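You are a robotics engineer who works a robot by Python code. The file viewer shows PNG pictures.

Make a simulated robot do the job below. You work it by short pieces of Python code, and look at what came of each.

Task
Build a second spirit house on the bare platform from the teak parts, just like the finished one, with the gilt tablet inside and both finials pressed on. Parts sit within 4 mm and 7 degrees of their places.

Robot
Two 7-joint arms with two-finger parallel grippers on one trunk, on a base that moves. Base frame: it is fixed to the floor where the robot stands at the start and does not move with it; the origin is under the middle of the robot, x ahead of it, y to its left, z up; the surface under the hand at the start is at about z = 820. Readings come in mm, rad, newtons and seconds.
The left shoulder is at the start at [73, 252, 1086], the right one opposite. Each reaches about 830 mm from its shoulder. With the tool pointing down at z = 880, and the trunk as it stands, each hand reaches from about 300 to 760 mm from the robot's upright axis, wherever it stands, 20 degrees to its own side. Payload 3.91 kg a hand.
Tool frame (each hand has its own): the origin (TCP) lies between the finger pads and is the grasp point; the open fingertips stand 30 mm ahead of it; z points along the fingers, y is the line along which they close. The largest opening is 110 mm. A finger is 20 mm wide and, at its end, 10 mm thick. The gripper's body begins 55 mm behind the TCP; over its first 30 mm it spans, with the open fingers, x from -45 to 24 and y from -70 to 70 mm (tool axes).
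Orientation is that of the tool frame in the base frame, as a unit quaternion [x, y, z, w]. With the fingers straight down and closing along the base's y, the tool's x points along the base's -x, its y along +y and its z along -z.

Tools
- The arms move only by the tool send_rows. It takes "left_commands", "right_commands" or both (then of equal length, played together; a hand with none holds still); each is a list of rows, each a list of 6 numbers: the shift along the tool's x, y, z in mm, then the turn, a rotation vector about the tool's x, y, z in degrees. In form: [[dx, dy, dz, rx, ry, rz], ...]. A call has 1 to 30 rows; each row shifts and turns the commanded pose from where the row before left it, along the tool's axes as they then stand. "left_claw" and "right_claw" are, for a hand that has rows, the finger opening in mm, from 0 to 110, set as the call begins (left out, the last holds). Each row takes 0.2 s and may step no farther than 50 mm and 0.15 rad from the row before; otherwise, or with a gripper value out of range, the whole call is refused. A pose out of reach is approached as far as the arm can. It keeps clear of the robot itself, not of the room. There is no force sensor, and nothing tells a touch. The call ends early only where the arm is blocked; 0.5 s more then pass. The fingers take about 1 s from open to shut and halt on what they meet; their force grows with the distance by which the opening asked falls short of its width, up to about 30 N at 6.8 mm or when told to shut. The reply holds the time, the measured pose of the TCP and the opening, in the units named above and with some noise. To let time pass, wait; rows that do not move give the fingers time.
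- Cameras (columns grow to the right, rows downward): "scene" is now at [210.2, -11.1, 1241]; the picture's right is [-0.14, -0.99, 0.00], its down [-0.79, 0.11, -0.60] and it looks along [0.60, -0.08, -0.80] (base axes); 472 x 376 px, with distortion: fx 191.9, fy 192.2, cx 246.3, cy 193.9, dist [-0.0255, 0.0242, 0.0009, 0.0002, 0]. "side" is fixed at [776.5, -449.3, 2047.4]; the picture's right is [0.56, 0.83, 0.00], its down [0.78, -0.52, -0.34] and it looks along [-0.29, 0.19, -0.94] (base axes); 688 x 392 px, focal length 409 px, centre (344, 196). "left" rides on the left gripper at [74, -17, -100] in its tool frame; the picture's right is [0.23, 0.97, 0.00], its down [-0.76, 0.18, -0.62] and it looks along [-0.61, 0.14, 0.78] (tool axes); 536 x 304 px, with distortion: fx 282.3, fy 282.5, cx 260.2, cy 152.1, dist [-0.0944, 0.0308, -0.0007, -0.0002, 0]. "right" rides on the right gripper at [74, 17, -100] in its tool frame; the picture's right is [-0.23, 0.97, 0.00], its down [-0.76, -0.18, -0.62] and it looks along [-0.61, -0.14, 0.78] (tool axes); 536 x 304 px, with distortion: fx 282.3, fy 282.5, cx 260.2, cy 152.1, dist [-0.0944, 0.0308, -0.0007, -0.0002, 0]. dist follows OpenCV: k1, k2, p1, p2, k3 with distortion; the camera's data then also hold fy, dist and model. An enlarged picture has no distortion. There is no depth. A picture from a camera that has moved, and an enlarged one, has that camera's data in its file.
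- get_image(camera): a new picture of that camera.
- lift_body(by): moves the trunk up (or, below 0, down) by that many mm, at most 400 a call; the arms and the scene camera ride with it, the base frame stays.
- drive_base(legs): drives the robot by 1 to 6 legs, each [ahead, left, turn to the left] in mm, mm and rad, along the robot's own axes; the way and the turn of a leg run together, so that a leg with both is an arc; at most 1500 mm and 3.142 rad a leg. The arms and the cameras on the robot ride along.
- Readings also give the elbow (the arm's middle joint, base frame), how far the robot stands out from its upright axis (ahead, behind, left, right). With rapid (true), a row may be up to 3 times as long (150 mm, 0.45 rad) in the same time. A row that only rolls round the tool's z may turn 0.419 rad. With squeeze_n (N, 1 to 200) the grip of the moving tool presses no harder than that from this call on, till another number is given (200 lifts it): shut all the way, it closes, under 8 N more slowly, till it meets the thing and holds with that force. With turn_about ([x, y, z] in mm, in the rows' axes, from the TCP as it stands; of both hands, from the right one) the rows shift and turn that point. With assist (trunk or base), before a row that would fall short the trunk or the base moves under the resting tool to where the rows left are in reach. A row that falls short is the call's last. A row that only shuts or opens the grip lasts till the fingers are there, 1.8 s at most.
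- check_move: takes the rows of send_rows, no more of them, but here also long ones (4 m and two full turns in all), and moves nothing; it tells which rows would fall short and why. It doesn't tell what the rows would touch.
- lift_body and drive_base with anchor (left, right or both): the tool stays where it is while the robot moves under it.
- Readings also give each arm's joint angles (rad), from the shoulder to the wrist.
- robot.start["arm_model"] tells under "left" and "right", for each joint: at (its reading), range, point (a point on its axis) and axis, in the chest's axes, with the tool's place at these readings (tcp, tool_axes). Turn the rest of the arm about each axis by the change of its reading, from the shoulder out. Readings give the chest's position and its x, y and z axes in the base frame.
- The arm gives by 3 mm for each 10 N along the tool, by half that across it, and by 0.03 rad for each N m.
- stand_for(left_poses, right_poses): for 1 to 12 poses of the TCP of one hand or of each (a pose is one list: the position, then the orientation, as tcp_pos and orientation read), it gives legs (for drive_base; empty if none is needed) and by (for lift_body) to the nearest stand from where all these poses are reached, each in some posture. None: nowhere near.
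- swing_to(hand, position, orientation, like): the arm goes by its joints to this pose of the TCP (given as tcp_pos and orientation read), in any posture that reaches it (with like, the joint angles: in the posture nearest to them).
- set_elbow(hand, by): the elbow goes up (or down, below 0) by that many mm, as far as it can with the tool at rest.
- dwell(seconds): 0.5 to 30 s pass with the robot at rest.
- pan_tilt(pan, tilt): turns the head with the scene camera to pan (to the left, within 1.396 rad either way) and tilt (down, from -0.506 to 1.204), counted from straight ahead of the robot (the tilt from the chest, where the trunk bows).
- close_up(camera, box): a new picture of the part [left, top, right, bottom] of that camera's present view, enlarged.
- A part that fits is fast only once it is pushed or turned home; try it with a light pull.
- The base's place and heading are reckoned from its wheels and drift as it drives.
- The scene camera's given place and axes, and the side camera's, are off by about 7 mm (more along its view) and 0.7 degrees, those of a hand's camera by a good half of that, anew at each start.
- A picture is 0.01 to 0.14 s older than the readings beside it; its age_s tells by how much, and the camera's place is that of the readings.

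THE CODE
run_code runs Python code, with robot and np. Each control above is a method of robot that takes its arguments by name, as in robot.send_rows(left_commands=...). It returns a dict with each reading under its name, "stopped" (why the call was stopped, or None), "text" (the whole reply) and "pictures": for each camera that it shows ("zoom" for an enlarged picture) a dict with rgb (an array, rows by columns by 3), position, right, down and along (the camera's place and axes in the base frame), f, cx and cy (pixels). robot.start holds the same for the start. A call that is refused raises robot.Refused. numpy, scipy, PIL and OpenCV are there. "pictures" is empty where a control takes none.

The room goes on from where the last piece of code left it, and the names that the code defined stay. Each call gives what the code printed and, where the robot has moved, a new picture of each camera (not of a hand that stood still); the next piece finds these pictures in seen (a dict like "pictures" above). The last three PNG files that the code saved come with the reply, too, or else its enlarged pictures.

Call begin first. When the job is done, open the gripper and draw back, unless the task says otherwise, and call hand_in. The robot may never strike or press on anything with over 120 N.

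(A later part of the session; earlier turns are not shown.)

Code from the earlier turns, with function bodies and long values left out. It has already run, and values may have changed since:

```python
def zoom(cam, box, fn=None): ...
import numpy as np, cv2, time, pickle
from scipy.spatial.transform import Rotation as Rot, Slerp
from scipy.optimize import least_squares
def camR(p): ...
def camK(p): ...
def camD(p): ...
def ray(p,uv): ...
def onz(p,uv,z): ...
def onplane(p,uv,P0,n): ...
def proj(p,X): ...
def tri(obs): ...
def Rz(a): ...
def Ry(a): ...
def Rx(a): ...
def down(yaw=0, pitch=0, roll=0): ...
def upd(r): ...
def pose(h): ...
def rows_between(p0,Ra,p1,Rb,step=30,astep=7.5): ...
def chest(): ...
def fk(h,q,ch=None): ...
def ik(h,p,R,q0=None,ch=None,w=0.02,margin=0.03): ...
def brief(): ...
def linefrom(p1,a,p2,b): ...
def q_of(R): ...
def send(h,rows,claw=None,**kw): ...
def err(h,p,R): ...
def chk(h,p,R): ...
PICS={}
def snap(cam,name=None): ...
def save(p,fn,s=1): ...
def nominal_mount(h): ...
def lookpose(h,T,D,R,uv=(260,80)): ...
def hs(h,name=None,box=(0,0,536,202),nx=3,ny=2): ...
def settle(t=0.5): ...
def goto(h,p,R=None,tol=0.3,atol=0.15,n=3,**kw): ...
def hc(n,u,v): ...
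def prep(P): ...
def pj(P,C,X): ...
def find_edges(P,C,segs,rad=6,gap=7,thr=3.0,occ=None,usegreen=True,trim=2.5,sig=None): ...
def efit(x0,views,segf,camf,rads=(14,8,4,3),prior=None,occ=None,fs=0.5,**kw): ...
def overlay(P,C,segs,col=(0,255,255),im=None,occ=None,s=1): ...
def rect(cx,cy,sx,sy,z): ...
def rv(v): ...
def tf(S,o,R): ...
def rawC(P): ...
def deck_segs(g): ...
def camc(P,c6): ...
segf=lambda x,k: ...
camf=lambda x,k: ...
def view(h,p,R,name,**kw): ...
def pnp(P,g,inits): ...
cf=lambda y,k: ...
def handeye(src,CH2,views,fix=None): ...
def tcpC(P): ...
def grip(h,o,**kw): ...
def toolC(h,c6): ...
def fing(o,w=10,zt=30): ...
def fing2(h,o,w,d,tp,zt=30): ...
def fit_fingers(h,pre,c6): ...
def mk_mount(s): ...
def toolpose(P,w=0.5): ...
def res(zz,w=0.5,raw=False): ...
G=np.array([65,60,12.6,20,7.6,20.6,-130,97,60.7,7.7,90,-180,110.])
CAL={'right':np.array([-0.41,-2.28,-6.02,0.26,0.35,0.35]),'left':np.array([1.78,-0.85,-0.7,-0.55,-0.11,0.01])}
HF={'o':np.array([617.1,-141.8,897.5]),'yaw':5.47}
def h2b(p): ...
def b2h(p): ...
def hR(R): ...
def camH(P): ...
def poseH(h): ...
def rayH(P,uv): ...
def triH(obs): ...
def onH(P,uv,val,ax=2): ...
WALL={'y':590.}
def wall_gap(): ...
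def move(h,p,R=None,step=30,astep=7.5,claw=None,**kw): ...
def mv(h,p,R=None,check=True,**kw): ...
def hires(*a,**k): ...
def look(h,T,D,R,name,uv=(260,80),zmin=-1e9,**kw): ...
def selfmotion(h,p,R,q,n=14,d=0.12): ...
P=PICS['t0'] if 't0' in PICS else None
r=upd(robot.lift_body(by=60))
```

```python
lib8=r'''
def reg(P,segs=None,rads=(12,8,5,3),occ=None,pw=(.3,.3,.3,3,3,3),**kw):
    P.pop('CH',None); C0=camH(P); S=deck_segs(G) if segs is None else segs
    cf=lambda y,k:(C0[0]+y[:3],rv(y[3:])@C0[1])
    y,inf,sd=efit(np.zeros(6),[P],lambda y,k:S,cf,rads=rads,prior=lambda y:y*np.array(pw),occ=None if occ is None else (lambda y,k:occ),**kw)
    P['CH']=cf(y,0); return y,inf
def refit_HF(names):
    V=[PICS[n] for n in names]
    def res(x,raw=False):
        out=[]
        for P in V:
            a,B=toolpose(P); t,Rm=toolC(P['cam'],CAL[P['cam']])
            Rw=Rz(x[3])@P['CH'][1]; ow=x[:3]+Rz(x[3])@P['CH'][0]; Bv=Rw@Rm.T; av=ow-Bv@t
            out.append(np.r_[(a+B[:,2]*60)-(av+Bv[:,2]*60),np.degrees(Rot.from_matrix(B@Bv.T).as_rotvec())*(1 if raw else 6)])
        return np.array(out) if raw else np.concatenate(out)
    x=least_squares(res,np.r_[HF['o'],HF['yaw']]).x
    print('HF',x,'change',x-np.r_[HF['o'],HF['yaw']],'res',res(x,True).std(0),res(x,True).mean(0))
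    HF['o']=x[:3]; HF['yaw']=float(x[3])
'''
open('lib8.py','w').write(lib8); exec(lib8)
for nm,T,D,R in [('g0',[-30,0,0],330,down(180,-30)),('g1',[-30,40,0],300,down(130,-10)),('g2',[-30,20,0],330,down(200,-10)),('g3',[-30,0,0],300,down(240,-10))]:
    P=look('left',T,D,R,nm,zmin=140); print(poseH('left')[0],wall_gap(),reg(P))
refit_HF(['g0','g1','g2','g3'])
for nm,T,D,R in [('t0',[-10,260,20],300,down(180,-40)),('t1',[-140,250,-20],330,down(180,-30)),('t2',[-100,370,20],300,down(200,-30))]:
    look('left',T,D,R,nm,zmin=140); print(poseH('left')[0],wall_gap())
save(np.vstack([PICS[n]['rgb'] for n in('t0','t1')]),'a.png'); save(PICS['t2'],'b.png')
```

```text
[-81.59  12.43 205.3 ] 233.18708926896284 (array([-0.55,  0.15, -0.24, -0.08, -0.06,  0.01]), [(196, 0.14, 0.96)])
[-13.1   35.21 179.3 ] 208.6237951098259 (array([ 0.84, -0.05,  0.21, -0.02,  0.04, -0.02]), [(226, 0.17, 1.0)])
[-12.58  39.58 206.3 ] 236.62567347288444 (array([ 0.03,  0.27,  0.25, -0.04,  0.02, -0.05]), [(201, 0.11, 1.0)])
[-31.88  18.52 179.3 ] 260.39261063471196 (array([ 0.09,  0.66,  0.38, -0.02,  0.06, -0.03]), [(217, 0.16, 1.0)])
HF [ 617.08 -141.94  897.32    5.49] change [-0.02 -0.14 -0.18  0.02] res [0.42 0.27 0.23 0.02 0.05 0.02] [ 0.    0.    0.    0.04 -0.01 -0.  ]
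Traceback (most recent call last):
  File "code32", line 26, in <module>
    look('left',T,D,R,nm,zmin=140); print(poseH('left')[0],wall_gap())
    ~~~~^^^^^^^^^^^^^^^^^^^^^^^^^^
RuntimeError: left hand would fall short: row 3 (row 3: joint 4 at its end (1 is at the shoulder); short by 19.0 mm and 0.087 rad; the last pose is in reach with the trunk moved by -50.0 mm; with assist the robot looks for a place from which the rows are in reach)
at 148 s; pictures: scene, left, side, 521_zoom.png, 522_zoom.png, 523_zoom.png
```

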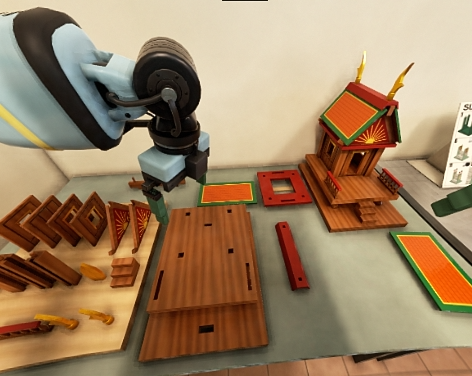

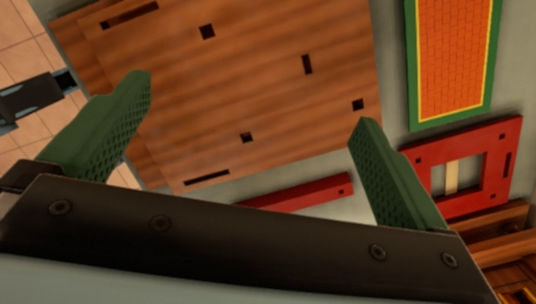

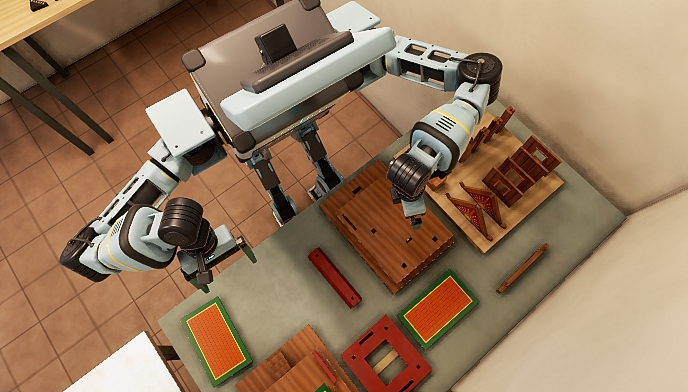

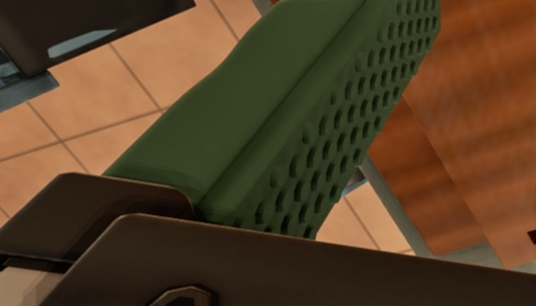

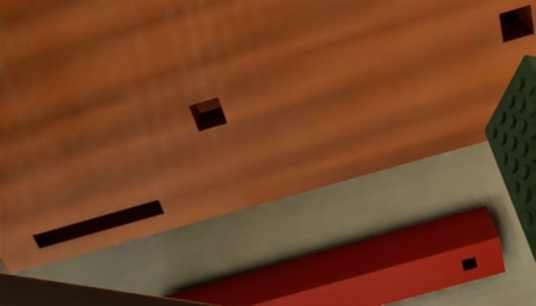

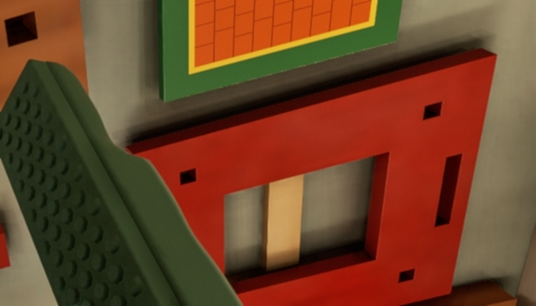

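```python
def trylook(h,T,D,R,nm,**kw):
    try:
        P=look(h,T,D,R,nm,**kw); print(nm,poseH(h)[0],round(wall_gap())); return P
    except RuntimeError as e: print(nm,'--',str(e)[:200])
for nm,T,D,R in [('t0',[0,230,20],310,down(180,-22)),('t1',[-130,220,-20],320,down(190,-5)),('t2',[-100,370,20],290,down(200,-10)),('t3',[20,380,20],300,down(200,-25))]:
    trylook('left',T,D,R,nm,zmin=140)
have=[n for n in('t0','t1','t2','t3') if n in PICS]
save(np.vstack([PICS[n]['rgb'] for n in have[:2]]),'a.png'); save(np.vstack([PICS[n]['rgb'] for n in have[2:]]),'b.png')
```

```text
t0 [-19.99 241.16 208.08] 70
t1 [-96.18 239.74 175.68] 66
t2 [-91.64 384.17 191.18] 35
t3 [-13.45 378.16 196.08] 41
at 159 s; pictures: scene, left, side, a.png, b.png
```

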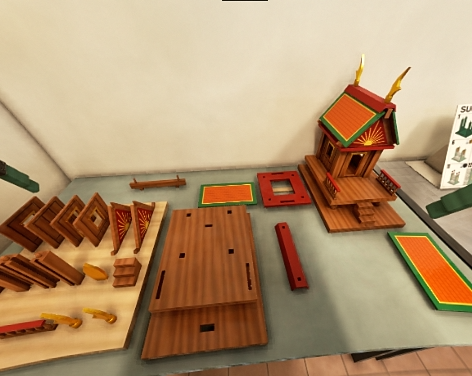

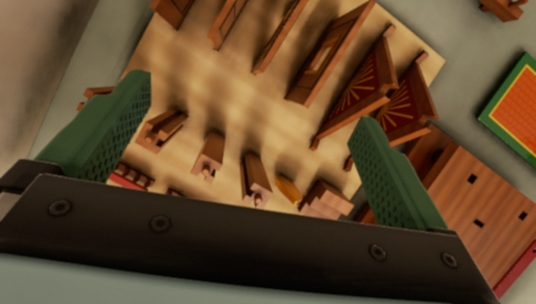

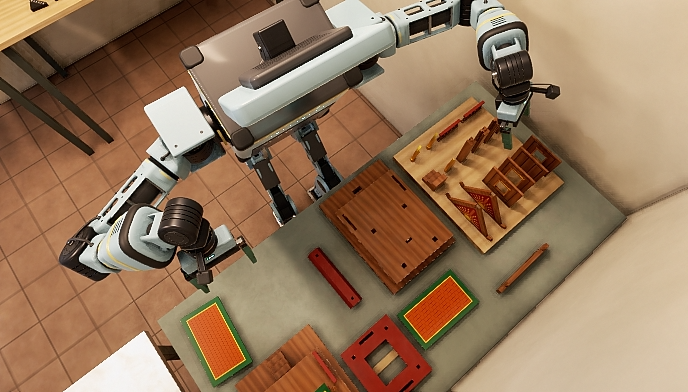

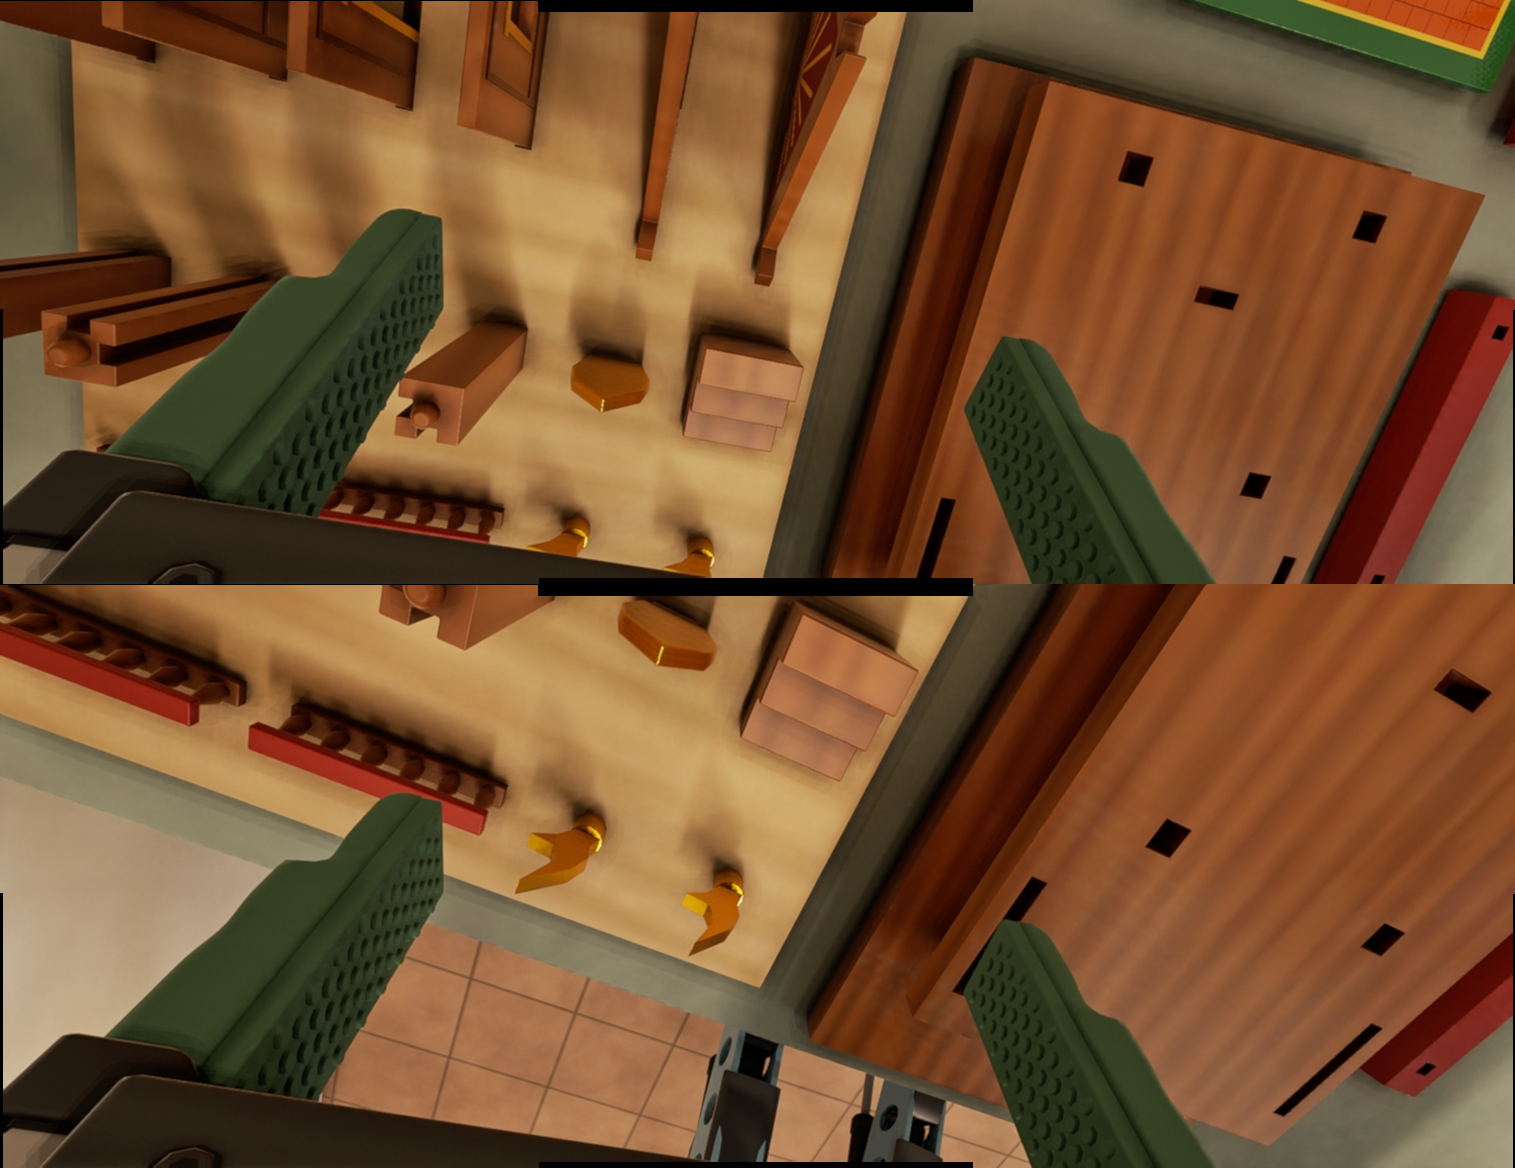

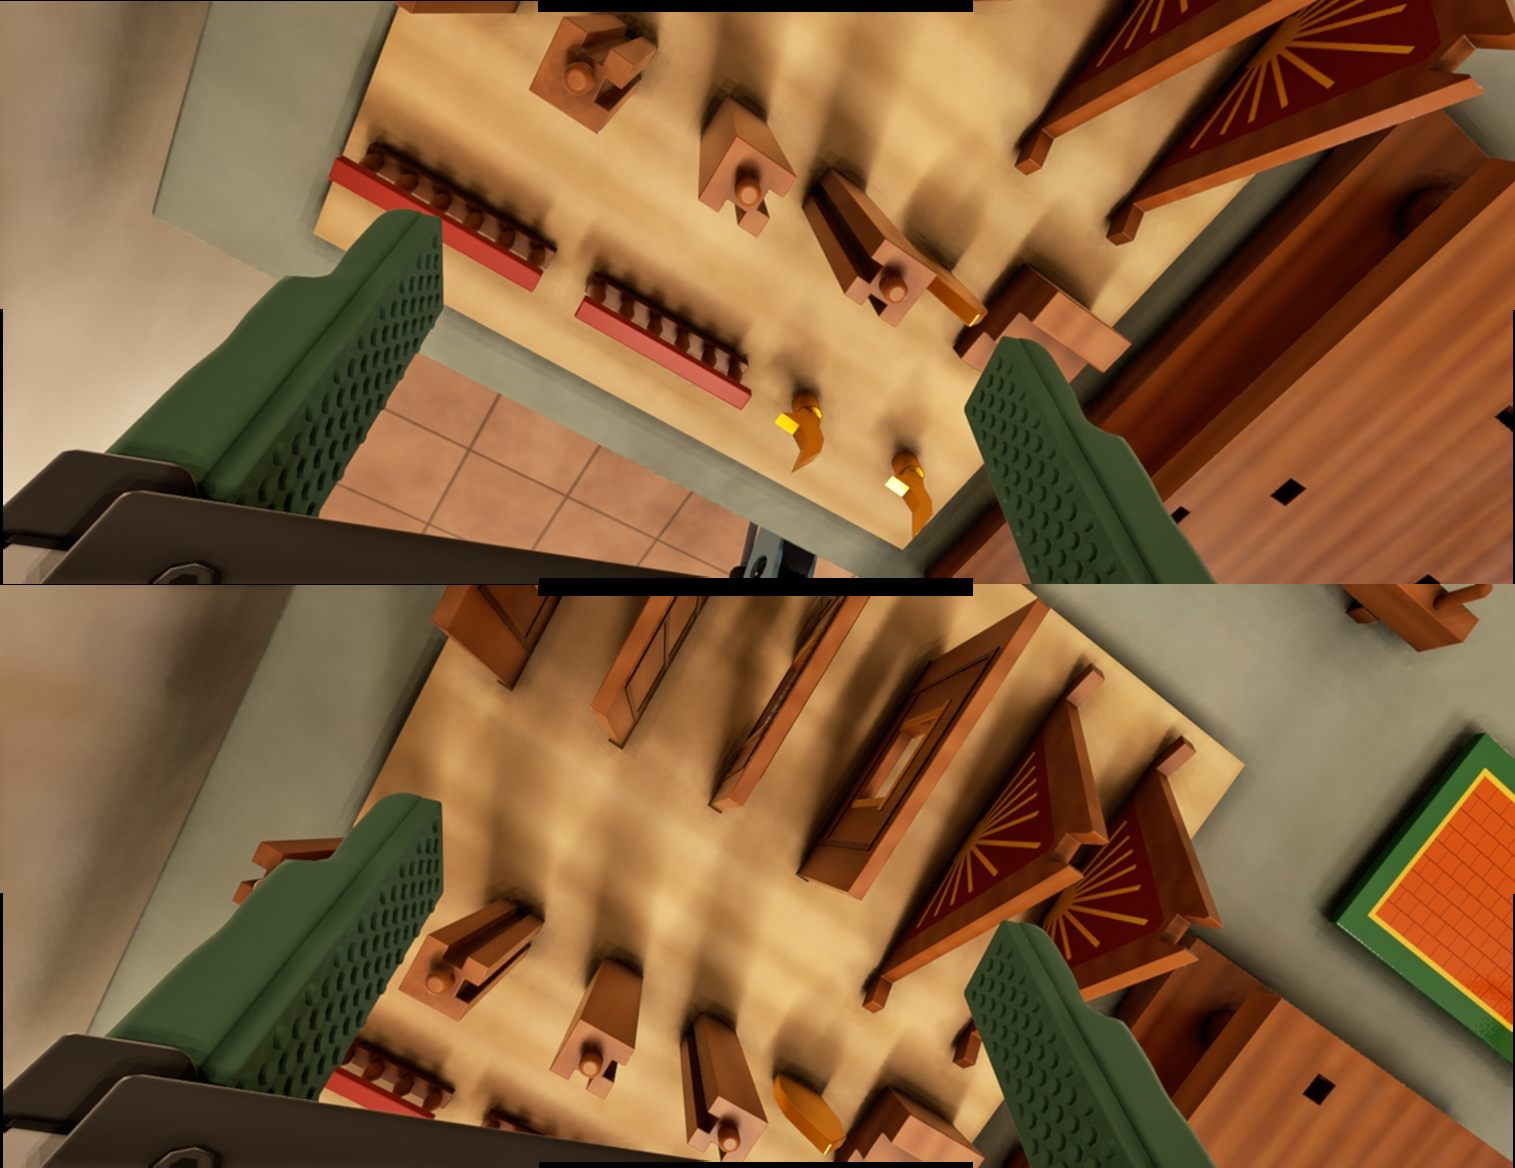

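```python
for n in('t0','t1','t2','t3'): print(n,reg(PICS[n],rads=(6,4,3),pw=(1,1,1,6,6,6)))
def T_(nm,*o): X,r=triH([(o[i],o[i+1]) for i in range(0,len(o),2)]); print(nm,X,r); return X
T_('peg3','t2',(579,76),'t3',(440,398),'t0',(62,355)); T_('peg2','t2',(747,193),'t3',(590,480)); T_('peg1','t2',(893,290),'t3',(728,557),'t0',(424,416))
T_('P1 top near-right','t2',(895,326),'t0',(457,444),'t1',(464,65))
T_('P1 top far-right','t2',(935,275),'t0',(464,389),'t3',(767,540))
T_('P1 top far-left','t2',(886,238),'t0',(402,378),'t3',(719,513))
T_('tray near right','t2',(904,549),'t1',(760,403))
T_('stair top far-left','t0',(704,349),'t1',(803,29))
T_('stair top far-right','t0',(803,367),'t1',(917,87),'t2',(1130,344))
T_('stair top near-right','t0',(797,402),'t1',(896,131),'t2',(1103,374))
T_('stair low near-right','t0',(772,451),'t1',(839,197))
T_('tablet tip','t0',(602,406),'t1',(660,72),'t2',(975,320))
T_('rail1 right end','t1',(482,249),'t2',(742,409))
T_('rail1 left end','t1',(249,163),'t2',(575,316))
T_('rail2 right end','t1',(192,140),'t2',(536,290))
T_('fin2 tip','t1',(516,309),'t2',(792,472))
T_('fin1 tip','t1',(690,371),'t2',(912,535))
T_('wall1 top near','t0',(458,124),'t3',(848,309))
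T_('gable2 near hook','t0',(644,258),'t3',(873,426),'t2',(1024,172))
T_('gable1 near hook','t0',(763,283),'t3',(963,482),'t2',(1116,243))
save(PICS['t0']['rgb'][::8,::8],'a.png')
```

```text
t0 (array([-0.07,  0.63, -0.08, -0.  ,  0.01, -0.04]), [(164, 0.09, 1.0)])
t1 (array([ 0.08, -0.39,  0.02,  0.03,  0.11, -0.13]), [(168, 0.15, 0.99)])
t2 (array([ 0.09, -1.23, -0.95,  0.05,  0.03,  0.01]), [(41, 0.1, 1.0)])
t3 (array([ 0.22,  0.13,  0.01,  0.01, -0.03,  0.06]), [(43, 0.1, 1.0)])
peg3 [-75.43 437.13  78.25] [0.52 0.57 0.57]
peg2 [-77.49 381.75  72.57] [0.06 0.06]
peg1 [-77.36 326.29  75.1 ] [0.16 0.36 0.38]
P1 top near-right [-87.55 315.77  69.33] [0.19 0.19 0.07]
P1 top far-right [-66.96 315.42  68.99] [0.2  0.23 0.21]
P1 top far-left [-66.45 336.35  69.44] [0.46 0.13 0.34]
tray near right [-221.41  166.09  -53.61] [0.18 0.18]
stair top far-left [-50.37 229.32  -3.72] [0.22 0.22]
stair top far-right [-51.7  180.94 -12.72] [0.23 0.19 0.32]
stair top near-right [-68.88 179.87 -13.33] [0.31 0.93 0.79]
stair low near-right [-106.96  178.55  -50.41] [0.38 0.38]
tablet tip [-77.48 269.27  22.54] [0.13 0.1  0.09]
rail1 right end [-176.06  314.81  -16.09] [0.46 0.46]
rail1 left end [-175.33  404.06  -14.5 ] [0.34 0.34]
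rail2 right end [-173.75  423.73  -13.83] [0.13 0.13]
fin2 tip [-174.67  291.59   24.14] [0.1 0.1]
fin1 tip [-175.77  221.06   21.37] [0.52 0.52]
wall1 top near [ 19.33 331.12  49.92] [0.37 0.37]
gable2 near hook [-19.32 263.31 -42.18] [0.35 0.88 0.84]
gable1 near hook [-19.64 203.83 -41.75] [0.46 0.53 0.69]
at 159 s; pictures: a.png
```

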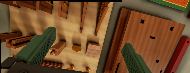

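```python
lib9=r'''
def earclip(p):
    p=np.asarray(p,float); idx=list(range(len(p)))
    cr=lambda a,b,c:(b[0]-a[0])*(c[1]-a[1])-(b[1]-a[1])*(c[0]-a[0])
    if sum(p[i-1][0]*p[i][1]-p[i][0]*p[i-1][1] for i in idx)<0: idx=idx[::-1]
    T=[]
    while len(idx)>3:
        for k in range(len(idx)):
            a,b,c=idx[k-1],idx[k],idx[(k+1)%len(idx)]
            if cr(p[a],p[b],p[c])<=1e-9: continue
            if any(cr(p[a],p[b],p[j])>=0 and cr(p[b],p[c],p[j])>=0 and cr(p[c],p[a],p[j])>=0 for j in idx if j not in(a,b,c)): continue
            T.append((a,b,c)); idx.pop(k); break
        else: idx.pop(0)
    T.append(tuple(idx)); return T
class M:
    """E edges (n,2,3); triangles made on demand"""
    def __init__(s,E,Tf): s.E=np.asarray(E,float).reshape(-1,2,3); s.Tf=Tf
    @property
    def T(s): return np.asarray(s.Tf(),float).reshape(-1,3,3)
    def at(s,o,R=None):
        R=np.eye(3) if R is None else R
        return M(tf(s.E,o,R),lambda:tf(s.T,o,R))
    def __add__(s,b): return M(np.r_[s.E,b.E],lambda:np.r_[s.T,b.T])
    def __radd__(s,b): return s
    def ghost(s): return M(np.zeros((0,2,3)),s.Tf)
def wire(E): return M(E,lambda:np.zeros((0,3,3)))
def prism(poly,t0,t1,ax=2):
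    poly=np.asarray(poly,float); n=len(poly)
    A=np.insert(poly,ax,t0,axis=1); B=np.insert(poly,ax,t1,axis=1); j=np.roll(np.arange(n),-1)
    E=np.r_[np.stack([A,A[j]],1),np.stack([B,B[j]],1),np.stack([A,B],1)]
    def Tf():
        c=np.array(earclip(poly))
        return np.r_[A[c],B[c],np.stack([A,A[j],B[j]],1),np.stack([A,B[j],B],1)]
    return M(E,Tf)
def box(x0,x1,y0,y1,z0,z1): return prism([(x0,y0),(x1,y0),(x1,y1),(x0,y1)],z0,z1)
def occf(m,eps=0.6):
    T=m.T; v0=T[:,0]; e1=T[:,1]-v0; e2=T[:,2]-v0
    def f(o,X):
        D=X-o; L=np.linalg.norm(D,axis=1); D=D/L[:,None]
        s=o-v0; q=np.cross(s,e1); n=np.cross(e2,e1); w=np.cross(e2,s)
        a=D@n.T; a=np.where(np.abs(a)<1e-9,1e-9,a)
        u=(D@w.T)/a; v=(D@q.T)/a; t=(e2*q).sum(1)[None]/a
        return ((u>=0)&(v>=0)&(u+v<=1)&(t>1)&(t<L[:,None]-eps)).any(1)
    return f
def draw(P,m,scene=None,col=(0,255,255),s=1,im=None,C=None):
    P=PICS[P] if isinstance(P,str) else P
    return overlay(P,C or camH(P),m.E,col,im,occf(m if scene is None else m+scene),s)
def crop(P,m,scene=None,pad=30,H=500,maxs=4,lines=True,C=None):
    P=PICS[P] if isinstance(P,str) else P; C=C or camH(P)
    U=pj(P,C,m.E.reshape(-1,3)); h,w=P['rgb'].shape[:2]
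    l,t=np.clip(U.min(0)-pad,0,[w-20,h-20]).astype(int); r,b=np.clip(U.max(0)+pad,[l+20,t+20],[w,h]).astype(int)
    s=min(maxs,H/max(b-t,r-l)); Q=dict(P); Q['rgb']=np.ascontiguousarray(P['rgb'][t:b,l:r]); Q['cx']=P['cx']-l; Q['cy']=P['cy']-t
    if not lines: return cv2.resize(Q['rgb'],None,fx=s,fy=s,interpolation=cv2.INTER_CUBIC)
    return draw(Q,m,scene,s=s,C=C)
def sheet(ims,fn='a.png',W=1500):
    rows=[];cur=[];w=0
    for im in ims:
        if cur and w+im.shape[1]>W: rows.append(cur);cur=[];w=0
        cur.append(im); w+=im.shape[1]+4
    rows.append(cur); Ht=sum(max(i.shape[0] for i in r)+4 for r in rows); Wt=max(sum(i.shape[1]+4 for i in r) for r in rows)
    out=np.zeros((Ht,Wt,3),np.uint8); y=0
    for r in rows:
        x=0
        for i in r: out[y:y+i.shape[0],x:x+i.shape[1]]=i; x+=i.shape[1]+4
        y+=max(i.shape[0] for i in r)+4
    if max(out.shape[:2])>1560:
        k=1560/max(out.shape[:2]); out=cv2.resize(out,None,fx=k,fy=k,interpolation=cv2.INTER_AREA)
    save(out,fn)
def mfit(x0,names,mf,scene=None,rads=(10,6,4,3),w=None,**kw):
    V=[PICS[n] if isinstance(n,str) else n for n in names]; C=[camH(P) for P in V]; x0=np.array(x0,float)
    w=np.full(len(x0),0.05) if w is None else np.array(w,float)
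    cache={}
    def sf(x,k):
        key=x.tobytes()
        if cache.get('k')!=key: cache['k']=key; cache['E']=mf(x).E
        return cache['E']
    return efit(x0,V,sf,lambda x,k:C[k],rads=rads,prior=lambda x:(x-x0)*w,occ=lambda x,k:occf(mf(x) if scene is None else mf(x)+scene.ghost()),**kw)
def grid(P,l,t,r,b,s=3,step=20):
    P=PICS[P] if isinstance(P,str) else P
    im=cv2.resize(P['rgb'][t:b,l:r],None,fx=s,fy=s,interpolation=cv2.INTER_CUBIC)
    for x in range((l//step+1)*step,r,step):
        X=int((x-l+.5)*s); cv2.line(im,(X,0),(X,8),(255,255,255),1); cv2.putText(im,str(x),(X-12,20),0,0.35,(255,255,255),1)
    for y in range((t//step+1)*step,b,step):
        Y=int((y-t+.5)*s); cv2.line(im,(0,Y),(8,Y),(255,255,255),1); cv2.putText(im,str(y),(10,Y+4),0,0.35,(255,255,255),1)
    return im
'''
open('lib9.py','w').write(lib9); exec(lib9)
for nm,T,D,R in [('t4',[60,380,10],300,down(140,-10)),('t5',[40,300,0],330,down(90,10)),('t6',[-100,330,0],330,down(90,10)),('t7',[-60,380,20],290,down(20,-5)),('t8',[40,260,0],320,down(0,0))]:
    trylook('left',T,D,R,nm,zmin=135)
have=[n for n in('t4','t5','t6','t7','t8') if n in PICS]
save(np.vstack([PICS[n]['rgb'] for n in have[:2]]),'a.png'); save(np.vstack([PICS[n]['rgb'] for n in have[2:4]]),'b.png'); save(PICS[have[-1]],'c.png')
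```

```text
t4 [ 78.69 379.45 188.28] 92
t5 [ 52.79 207.14 187.08] 168
t6 [-84.42 239.82 186.88] 89
t7 [-83.84 361.82 187.68] 47
t8 [-14.16 245.42 192.08] 101
at 179 s; pictures: scene, left, side, a.png, b.png, c.png
```

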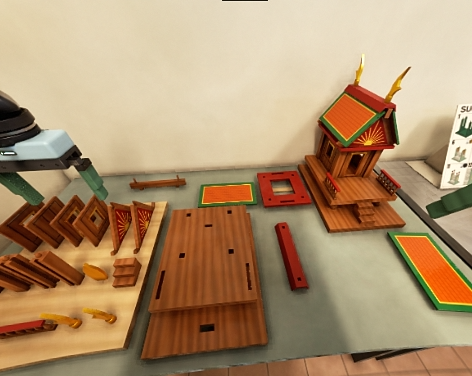

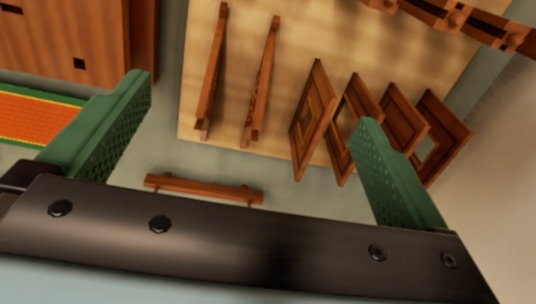

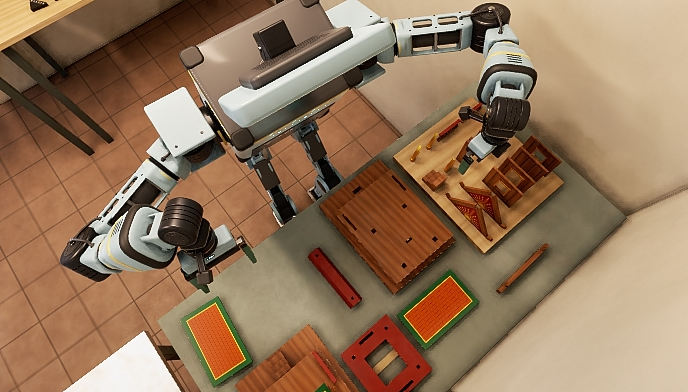

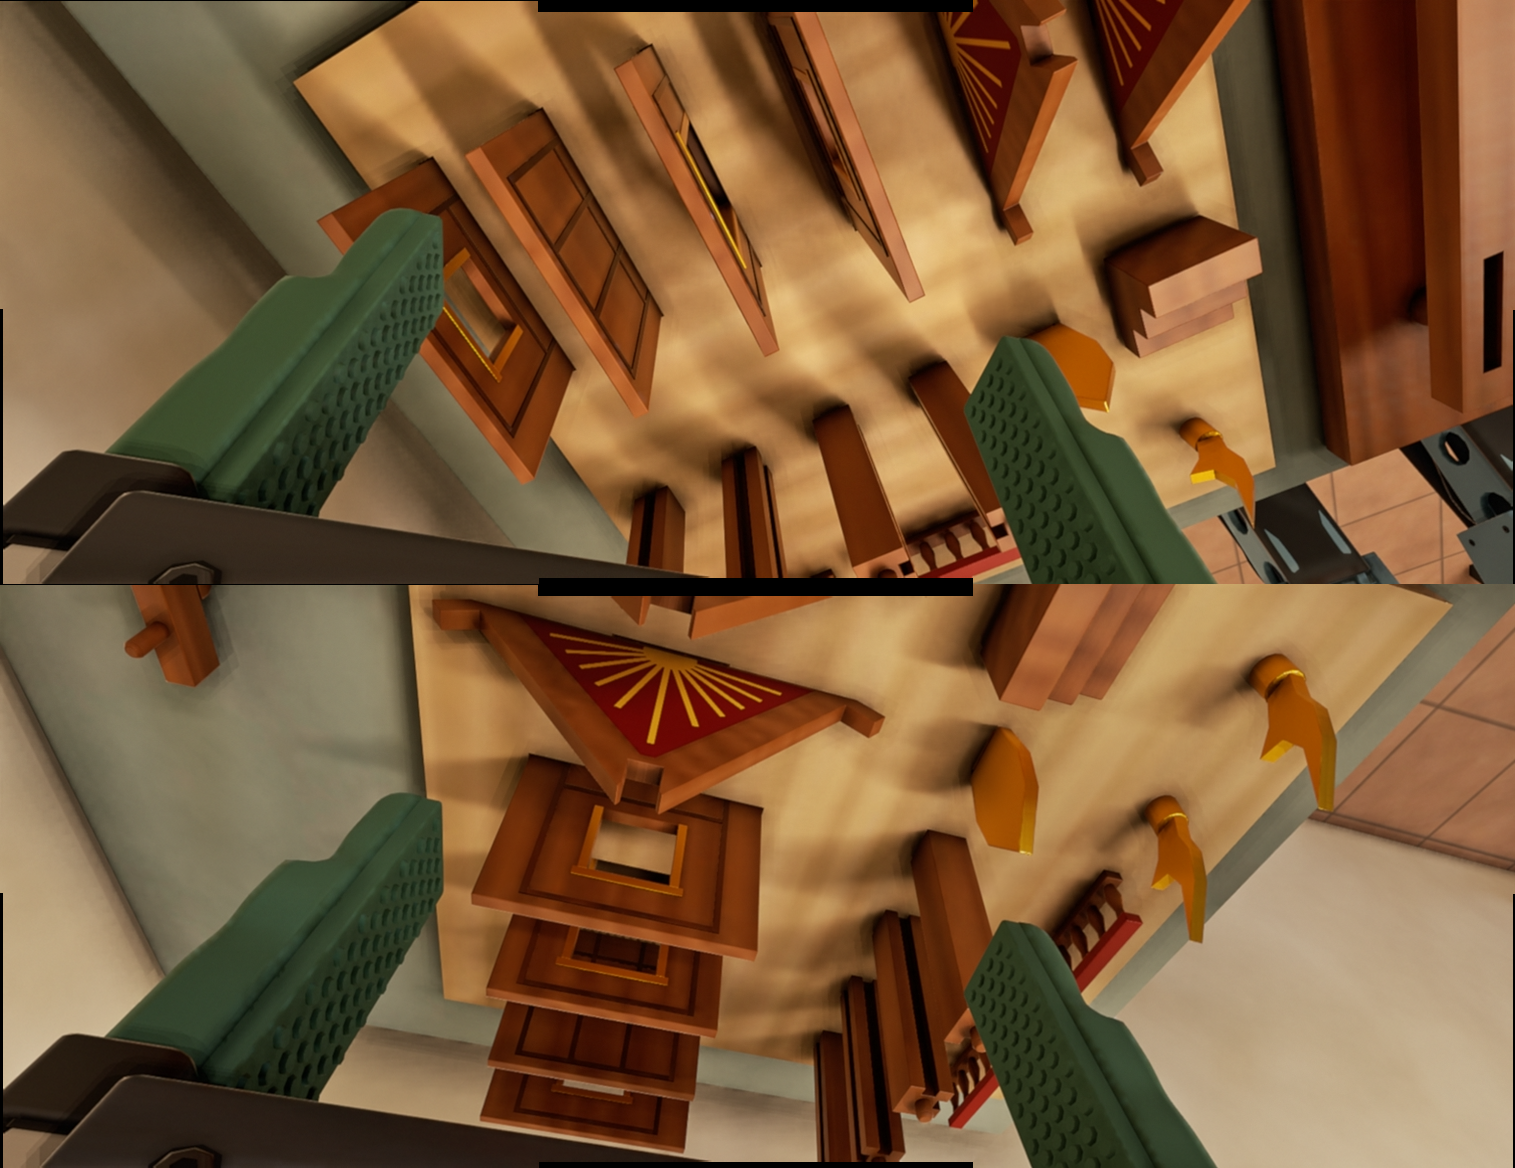

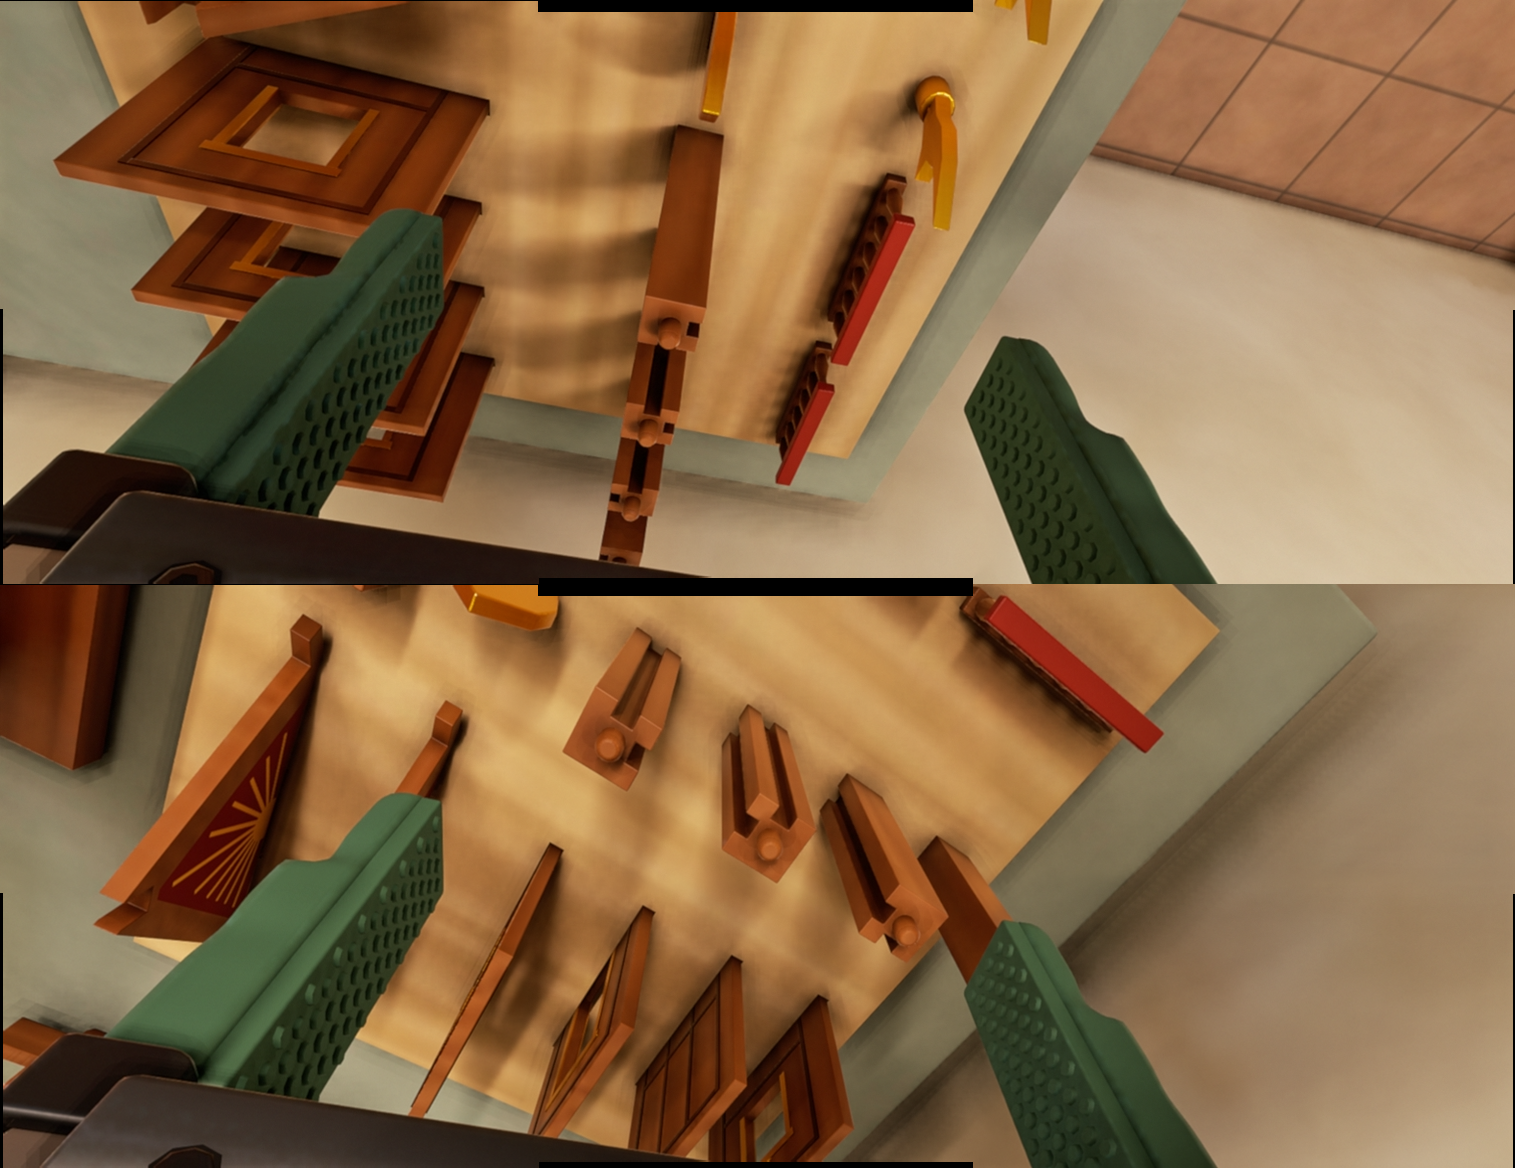

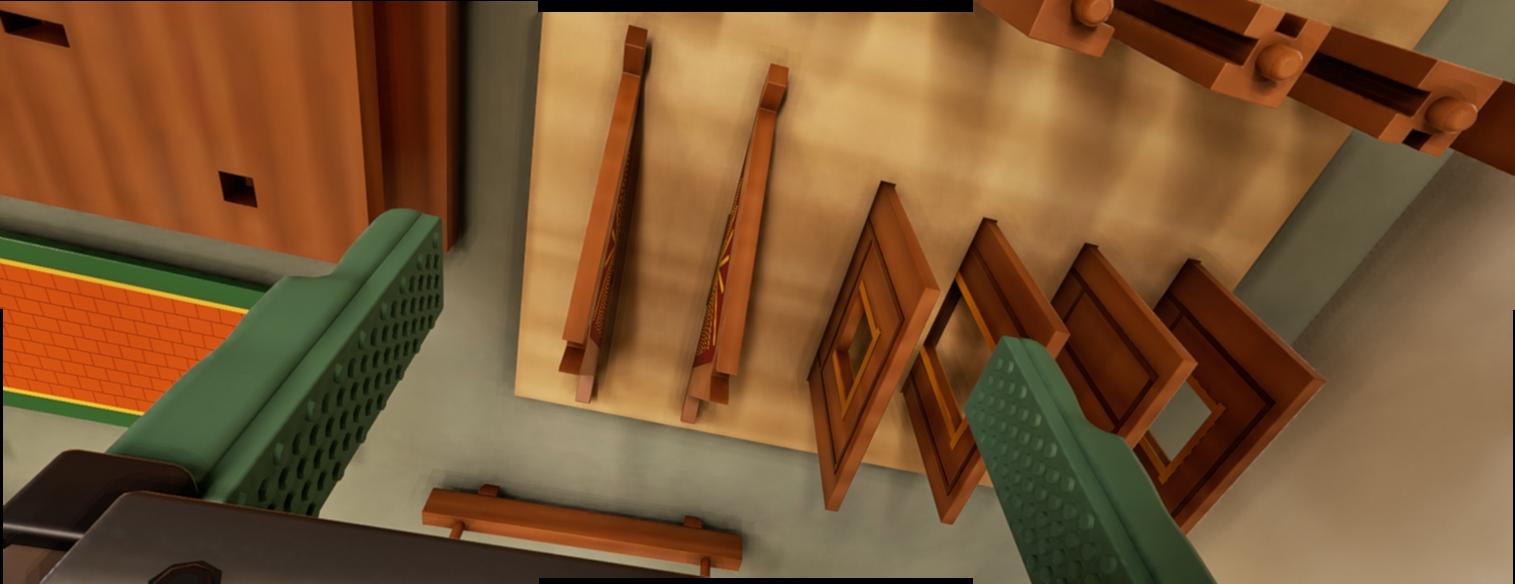

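```python
TV=['t%d'%i for i in range(9)]
for n in('t4','t8'): print(n,reg(PICS[n],rads=(6,4,3),pw=(1,1,1,8,8,8)))
T_('tray far right','t8',(515,395),'t3',(1244,181)); T_('tray far left','t4',(294,79),'t5',(444,414)); T_('tray near left','t2',(314,232),'t7',(1220,46),'t6',(849,458))
for i,(a,b,c_,d) in enumerate([((916,299),(932,289),(812,0),(832,509)),((772,353),(1060,333),(622,66),(947,521)),((642,415),(1190,365),(473,152),(1120,450)),((527,481),(1320,382),(322,220),(1180,530))]):
    T_('wall%d near top'%i,'t4',a,'t8',b); T_('wall%d far top'%i,'t4',c_,'t8',d)
def postm(sx,sy,a=11,gw=3.7,gd=5,h=124):
    p=[(-a,-a),(a,-a),(a,-gw),(gd,-gw),(gd,gw),(a,gw),(a,a),(gw,a),(gw,gd),(-gw,gd),(-gw,a),(-a,a)]
    return prism(np.array(p)*[sx,sy],0,h)
PS=[(-1,1),(-1,-1),(1,-1),(1,1)]
def posts_m(x): return sum(postm(*PS[i],*x[12:16]).at([x[3*i],x[3*i+1],x[16]],Rz(x[3*i+2])) for i in range(4))
x0=[-77.3,326,0.5,-77.3,381.5,0.5,-77,436.5,0.5,-77,491.5,0.5,11,3.7,5.5,124,-54.5]
xp,info,sd=mfit(x0,TV,posts_m,rads=(8,6,4,3)); print(xp,info)
sheet([crop(n,posts_m(xp),H=740) for n in('t2','t7','t6','t3')])
```

```text
t4 (array([ 0.18,  0.08,  0.03, -0.01, -0.04, -0.02]), [(58, 0.07, 1.0)])
t8 (array([-1.45, -0.12,  0.91, -0.  , -0.22, -0.01]), [(64, 0.09, 1.0)])
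tray far right [185.29 163.82 -53.44] [0.22 0.22]
tray far left [189.29 521.49 -55.69] [0.7 0.7]
tray near left [-220.51  524.86  -55.82] [0.54 0.71 0.93]
wall0 near top [ 19.43 329.26  48.34] [0.05 0.05]
wall0 far top [122.31 325.01  62.07] [1.77 1.77]
wall1 near top [ 25.1  383.78  48.99] [0.12 0.12]
wall1 far top [131.14 383.84  48.13] [0.28 0.28]
wall2 near top [ 25.71 438.7   50.63] [0.36 0.36]
wall2 far top [120.87 473.11 -12.34] [17.86 17.86]
wall3 near top [ 21.12 494.3   49.78] [0.48 0.48]
wall3 far top [134.5  516.18  20.33] [6.23 6.23]
[-76.94 326.48  -0.48 -76.59 382.27  -0.27 -76.15 438.04  -0.2  -75.83 494.26   0.8   10.84   3.42   5.97 124.9  -55.12] [(387, 0.34, 0.94), (44, 0.84, 0.64), (335, 0.61, 0.72), (372, 0.71, 0.63), (409, 1.09, 0.41), (450, 0.23, 0.88), (216, 0.74, 0.74), (483, 0.31, 0.88), (249, 1.59, 0.4)]
at 179 s; pictures: a.png
```

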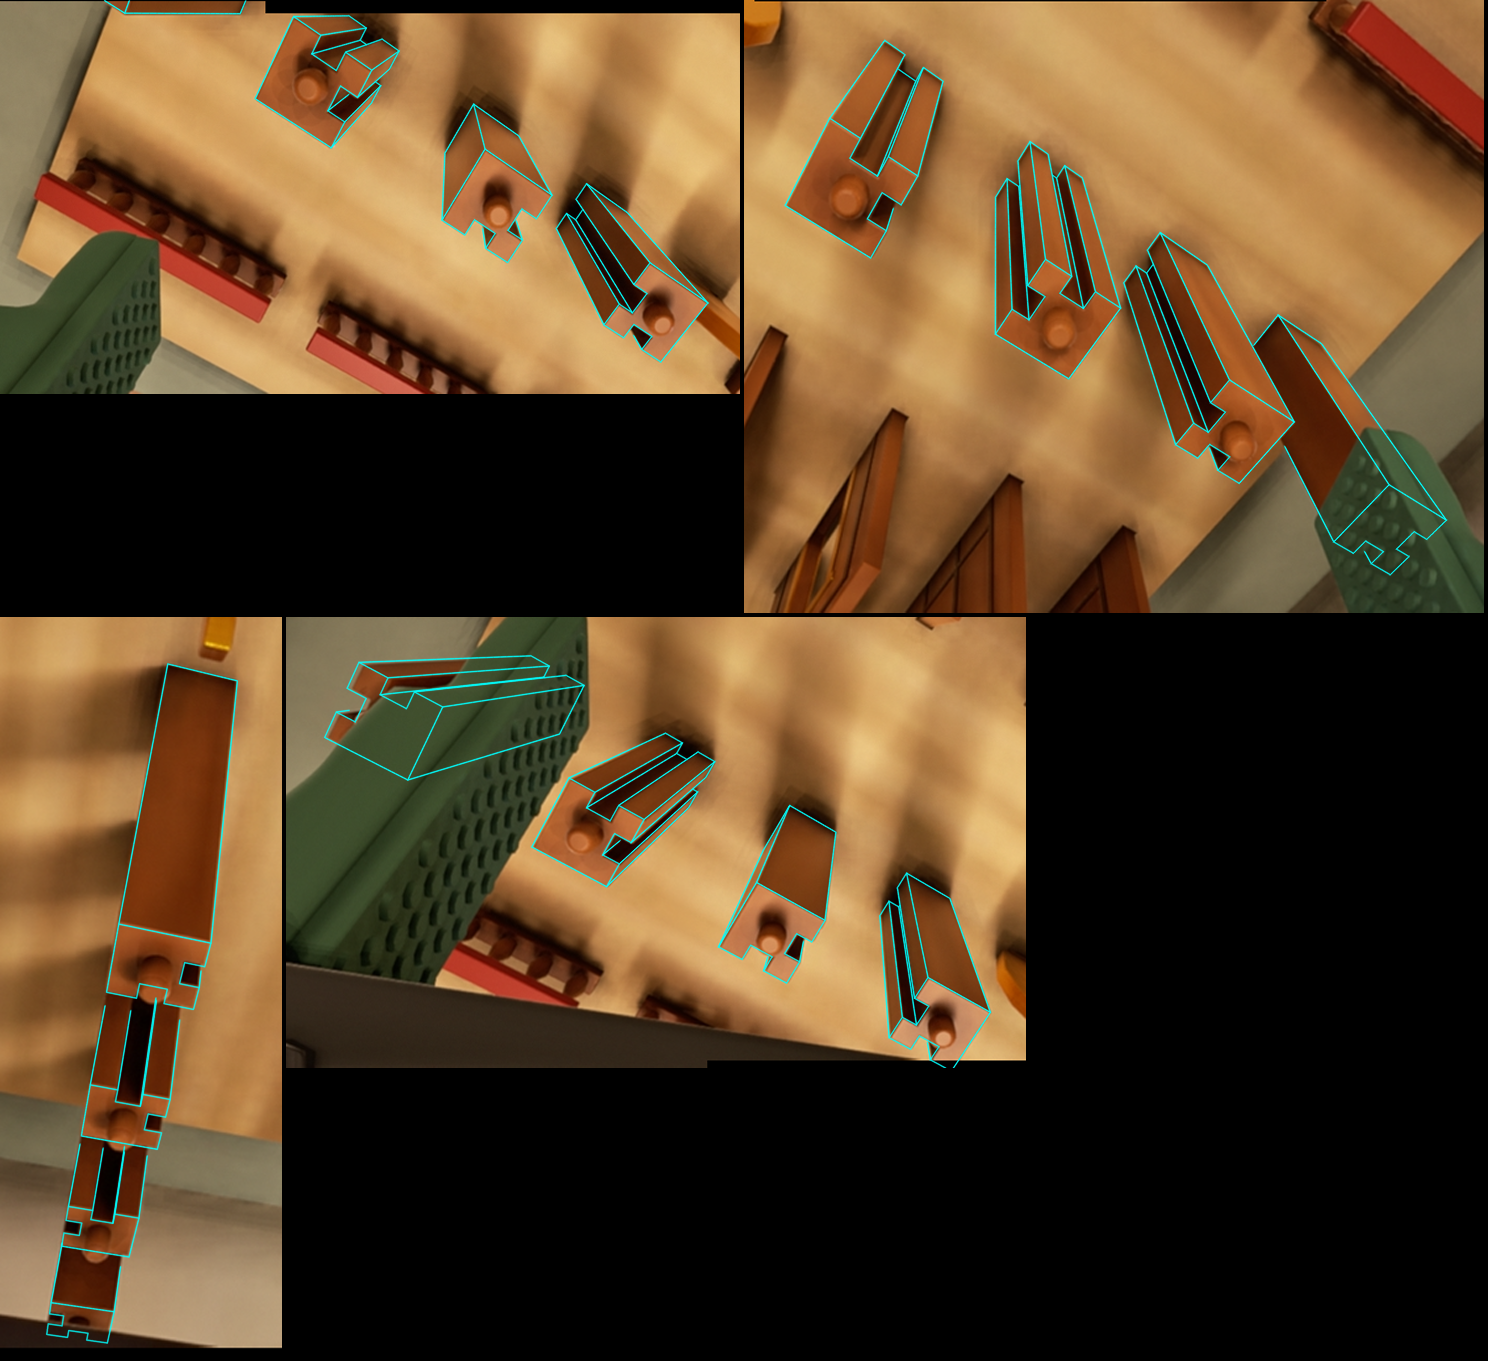

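```python
lib10=r'''
def rawH(P):
    Q={k:v for k,v in P.items() if k!='CH'}; return camH(Q)
def bfit(x0,names,mf,scene=None,rads=(6,4,3),w=None,cw=(2,2,2,12,12,12),store=True,**kw):
    V=[PICS[n] if isinstance(n,str) else n for n in names]; x0=np.array(x0,float); n=len(x0)
    C=[rawH(P) for P in V]; w=np.full(n,0.05) if w is None else np.array(w,float)
    def cf(x,k):
        y=x[n+6*k:n+6*k+6]; piv=C[k][0]+C[k][1][:,2]*100; Rr=rv(y[3:])
        return piv+y[:3]+Rr@(C[k][0]-piv),Rr@C[k][1]
    y0=[]
    for k,P in enumerate(V):
        o,R=camH(P); Rr=R@C[k][1].T; piv=C[k][0]+C[k][1][:,2]*100
        y0+=list(o-piv-Rr@(C[k][0]-piv))+list(np.degrees(Rot.from_matrix(Rr).as_rotvec()))
    W=np.concatenate([np.array(cw,float)*(1 if P['cam'] in('left','right') else P.get('cws',0.15)) for P in V])
    cache={}
    def sf(x,k):
        key=x[:n].tobytes()
        if cache.get('k')!=key: cache['k']=key; cache['E']=mf(x[:n]).E if scene is None else np.r_[mf(x[:n]).E,scene.E]
        return cache['E']
    x,info,sd=efit(np.r_[x0,y0],V,sf,cf,rads=rads,prior=lambda x:np.r_[(x[:n]-x0)*w,x[n:]*W],occ=lambda x,k:occf(mf(x[:n]) if scene is None else mf(x[:n])+scene),**kw)
    if store:
        for k,P in enumerate(V): P['CH']=cf(x,k)
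    return x[:n],info,x[n:].reshape(-1,6),sd[:n]
DECK=wire(deck_segs(G))+box(-179.5,89.5,-109.5,109.5,-15,-0.3).ghost()
'''
open('lib10.py','w').write(lib10); exec(lib10)
def wallm(L,t,h): return box(-L/2,L/2,-t/2,t/2,0,h)
def walls_m(x):
    out=0
    for i in range(4):
        cx,cy,yw,tl=x[4*i:4*i+4]; L=x[16] if i in(0,3) else x[17]
        out=out+wallm(L,x[18],x[19]).at([cx,cy,-55],Rz(yw)@Rx(tl))
    return out
def tray_m(x): return (wire(rect(0,0,x[3],x[4],0))+box(-x[3]/2+.5,x[3]/2-.5,-x[4]/2+.5,x[4]/2-.5,-18,-.3).ghost()).at([x[0],x[1],x[5]],Rz(x[2]))
xt,info,sd=mfit([-17,344,-0.4,408,359,-55],TV,tray_m,scene=posts_m(xp)+DECK,rads=(10,6,4)); print(xt,info)
xw,info,sd=mfit([77,328,-.4,0,77.5,383.5,-.4,0,78,439,-.4,0,78,494.5,-.4,0,117,107,6,104],TV,walls_m,scene=posts_m(xp),rads=(8,6,4)); print(xw,info)
allm=lambda x:posts_m(x[:17])+walls_m(x[17:37])+tray_m(x[37:])
t=time.time()
xa,info,cc,sd=bfit(np.r_[xp,xw,xt],TV,allm,scene=DECK,rads=(5,3)); print(time.time()-t)
xp,xw,xt=xa[:17],xa[17:37],xa[37:]
print(xp,xw,xt,info,cc,sep='\n')
sheet([draw(n,allm(xa)) for n in('t4','t5')])
```

```text
[-16.95 343.99  -0.4  409.39 359.57 -55.45] [(30, 0.15, 1.0), (41, 0.14, 1.0), (48, 0.26, 0.94), (29, 0.25, 0.62), (42, 0.34, 0.79), (44, 0.42, 0.93), (53, 0.14, 0.96), (40, 0.19, 0.85), (49, 0.58, 0.78)]
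[ 77.58 327.35  -0.47  -0.57  78.11 382.63  -0.4   -0.31  78.61 437.39  -0.57  -0.53  79.14 492.29  -0.42  -0.65 116.69 106.86   5.94 104.44] [(218, 0.39, 0.7), (0, None, None), (0, None, None), (303, 1.28, 0.36), (441, 0.38, 0.74), (292, 0.6, 0.72), (350, 0.48, 0.77), (334, 0.46, 0.75), (443, 1.29, 0.38)]
10.861379861831665
[-76.74 326.29  -0.65 -76.33 382.04  -0.39 -75.83 437.89  -0.58 -75.31 493.62  -0.39  10.79   3.41   5.98 124.13 -54.34]
[ 77.49 327.21  -0.46  -0.45  78.01 382.22  -0.54  -0.3   78.41 436.91  -0.61  -0.38  78.87 491.77  -0.55  -0.33 116.29 106.35   5.96 104.96]
[-16.87 343.78  -0.45 408.85 358.89 -54.84]
[(801, 0.18, 0.9), (253, 0.13, 0.99), (424, 0.25, 0.94), (746, 0.3, 0.84), (941, 0.29, 0.83), (774, 0.23, 0.95), (613, 0.28, 0.9), (855, 0.24, 0.89), (903, 0.29, 0.91)]
[[ 0.17  0.74 -0.28 -0.03  0.06 -0.04]
 [-0.15 -0.16  0.14  0.02  0.1  -0.14]
 [ 0.79 -1.13 -1.07  0.03  0.11 -0.06]
 [ 0.9   0.14  0.15  0.03  0.03  0.01]
 [-0.46 -0.5  -0.46  0.02 -0.01 -0.02]
 [-0.65  0.14  0.39  0.02 -0.05 -0.11]
 [-0.44  0.03  0.35 -0.01 -0.06 -0.09]
 [ 0.09 -0.48  0.24  0.03 -0.02 -0.03]
 [ 0.15 -0.29  0.79 -0.   -0.06 -0.12]]
at 179 s; pictures: a.png
```

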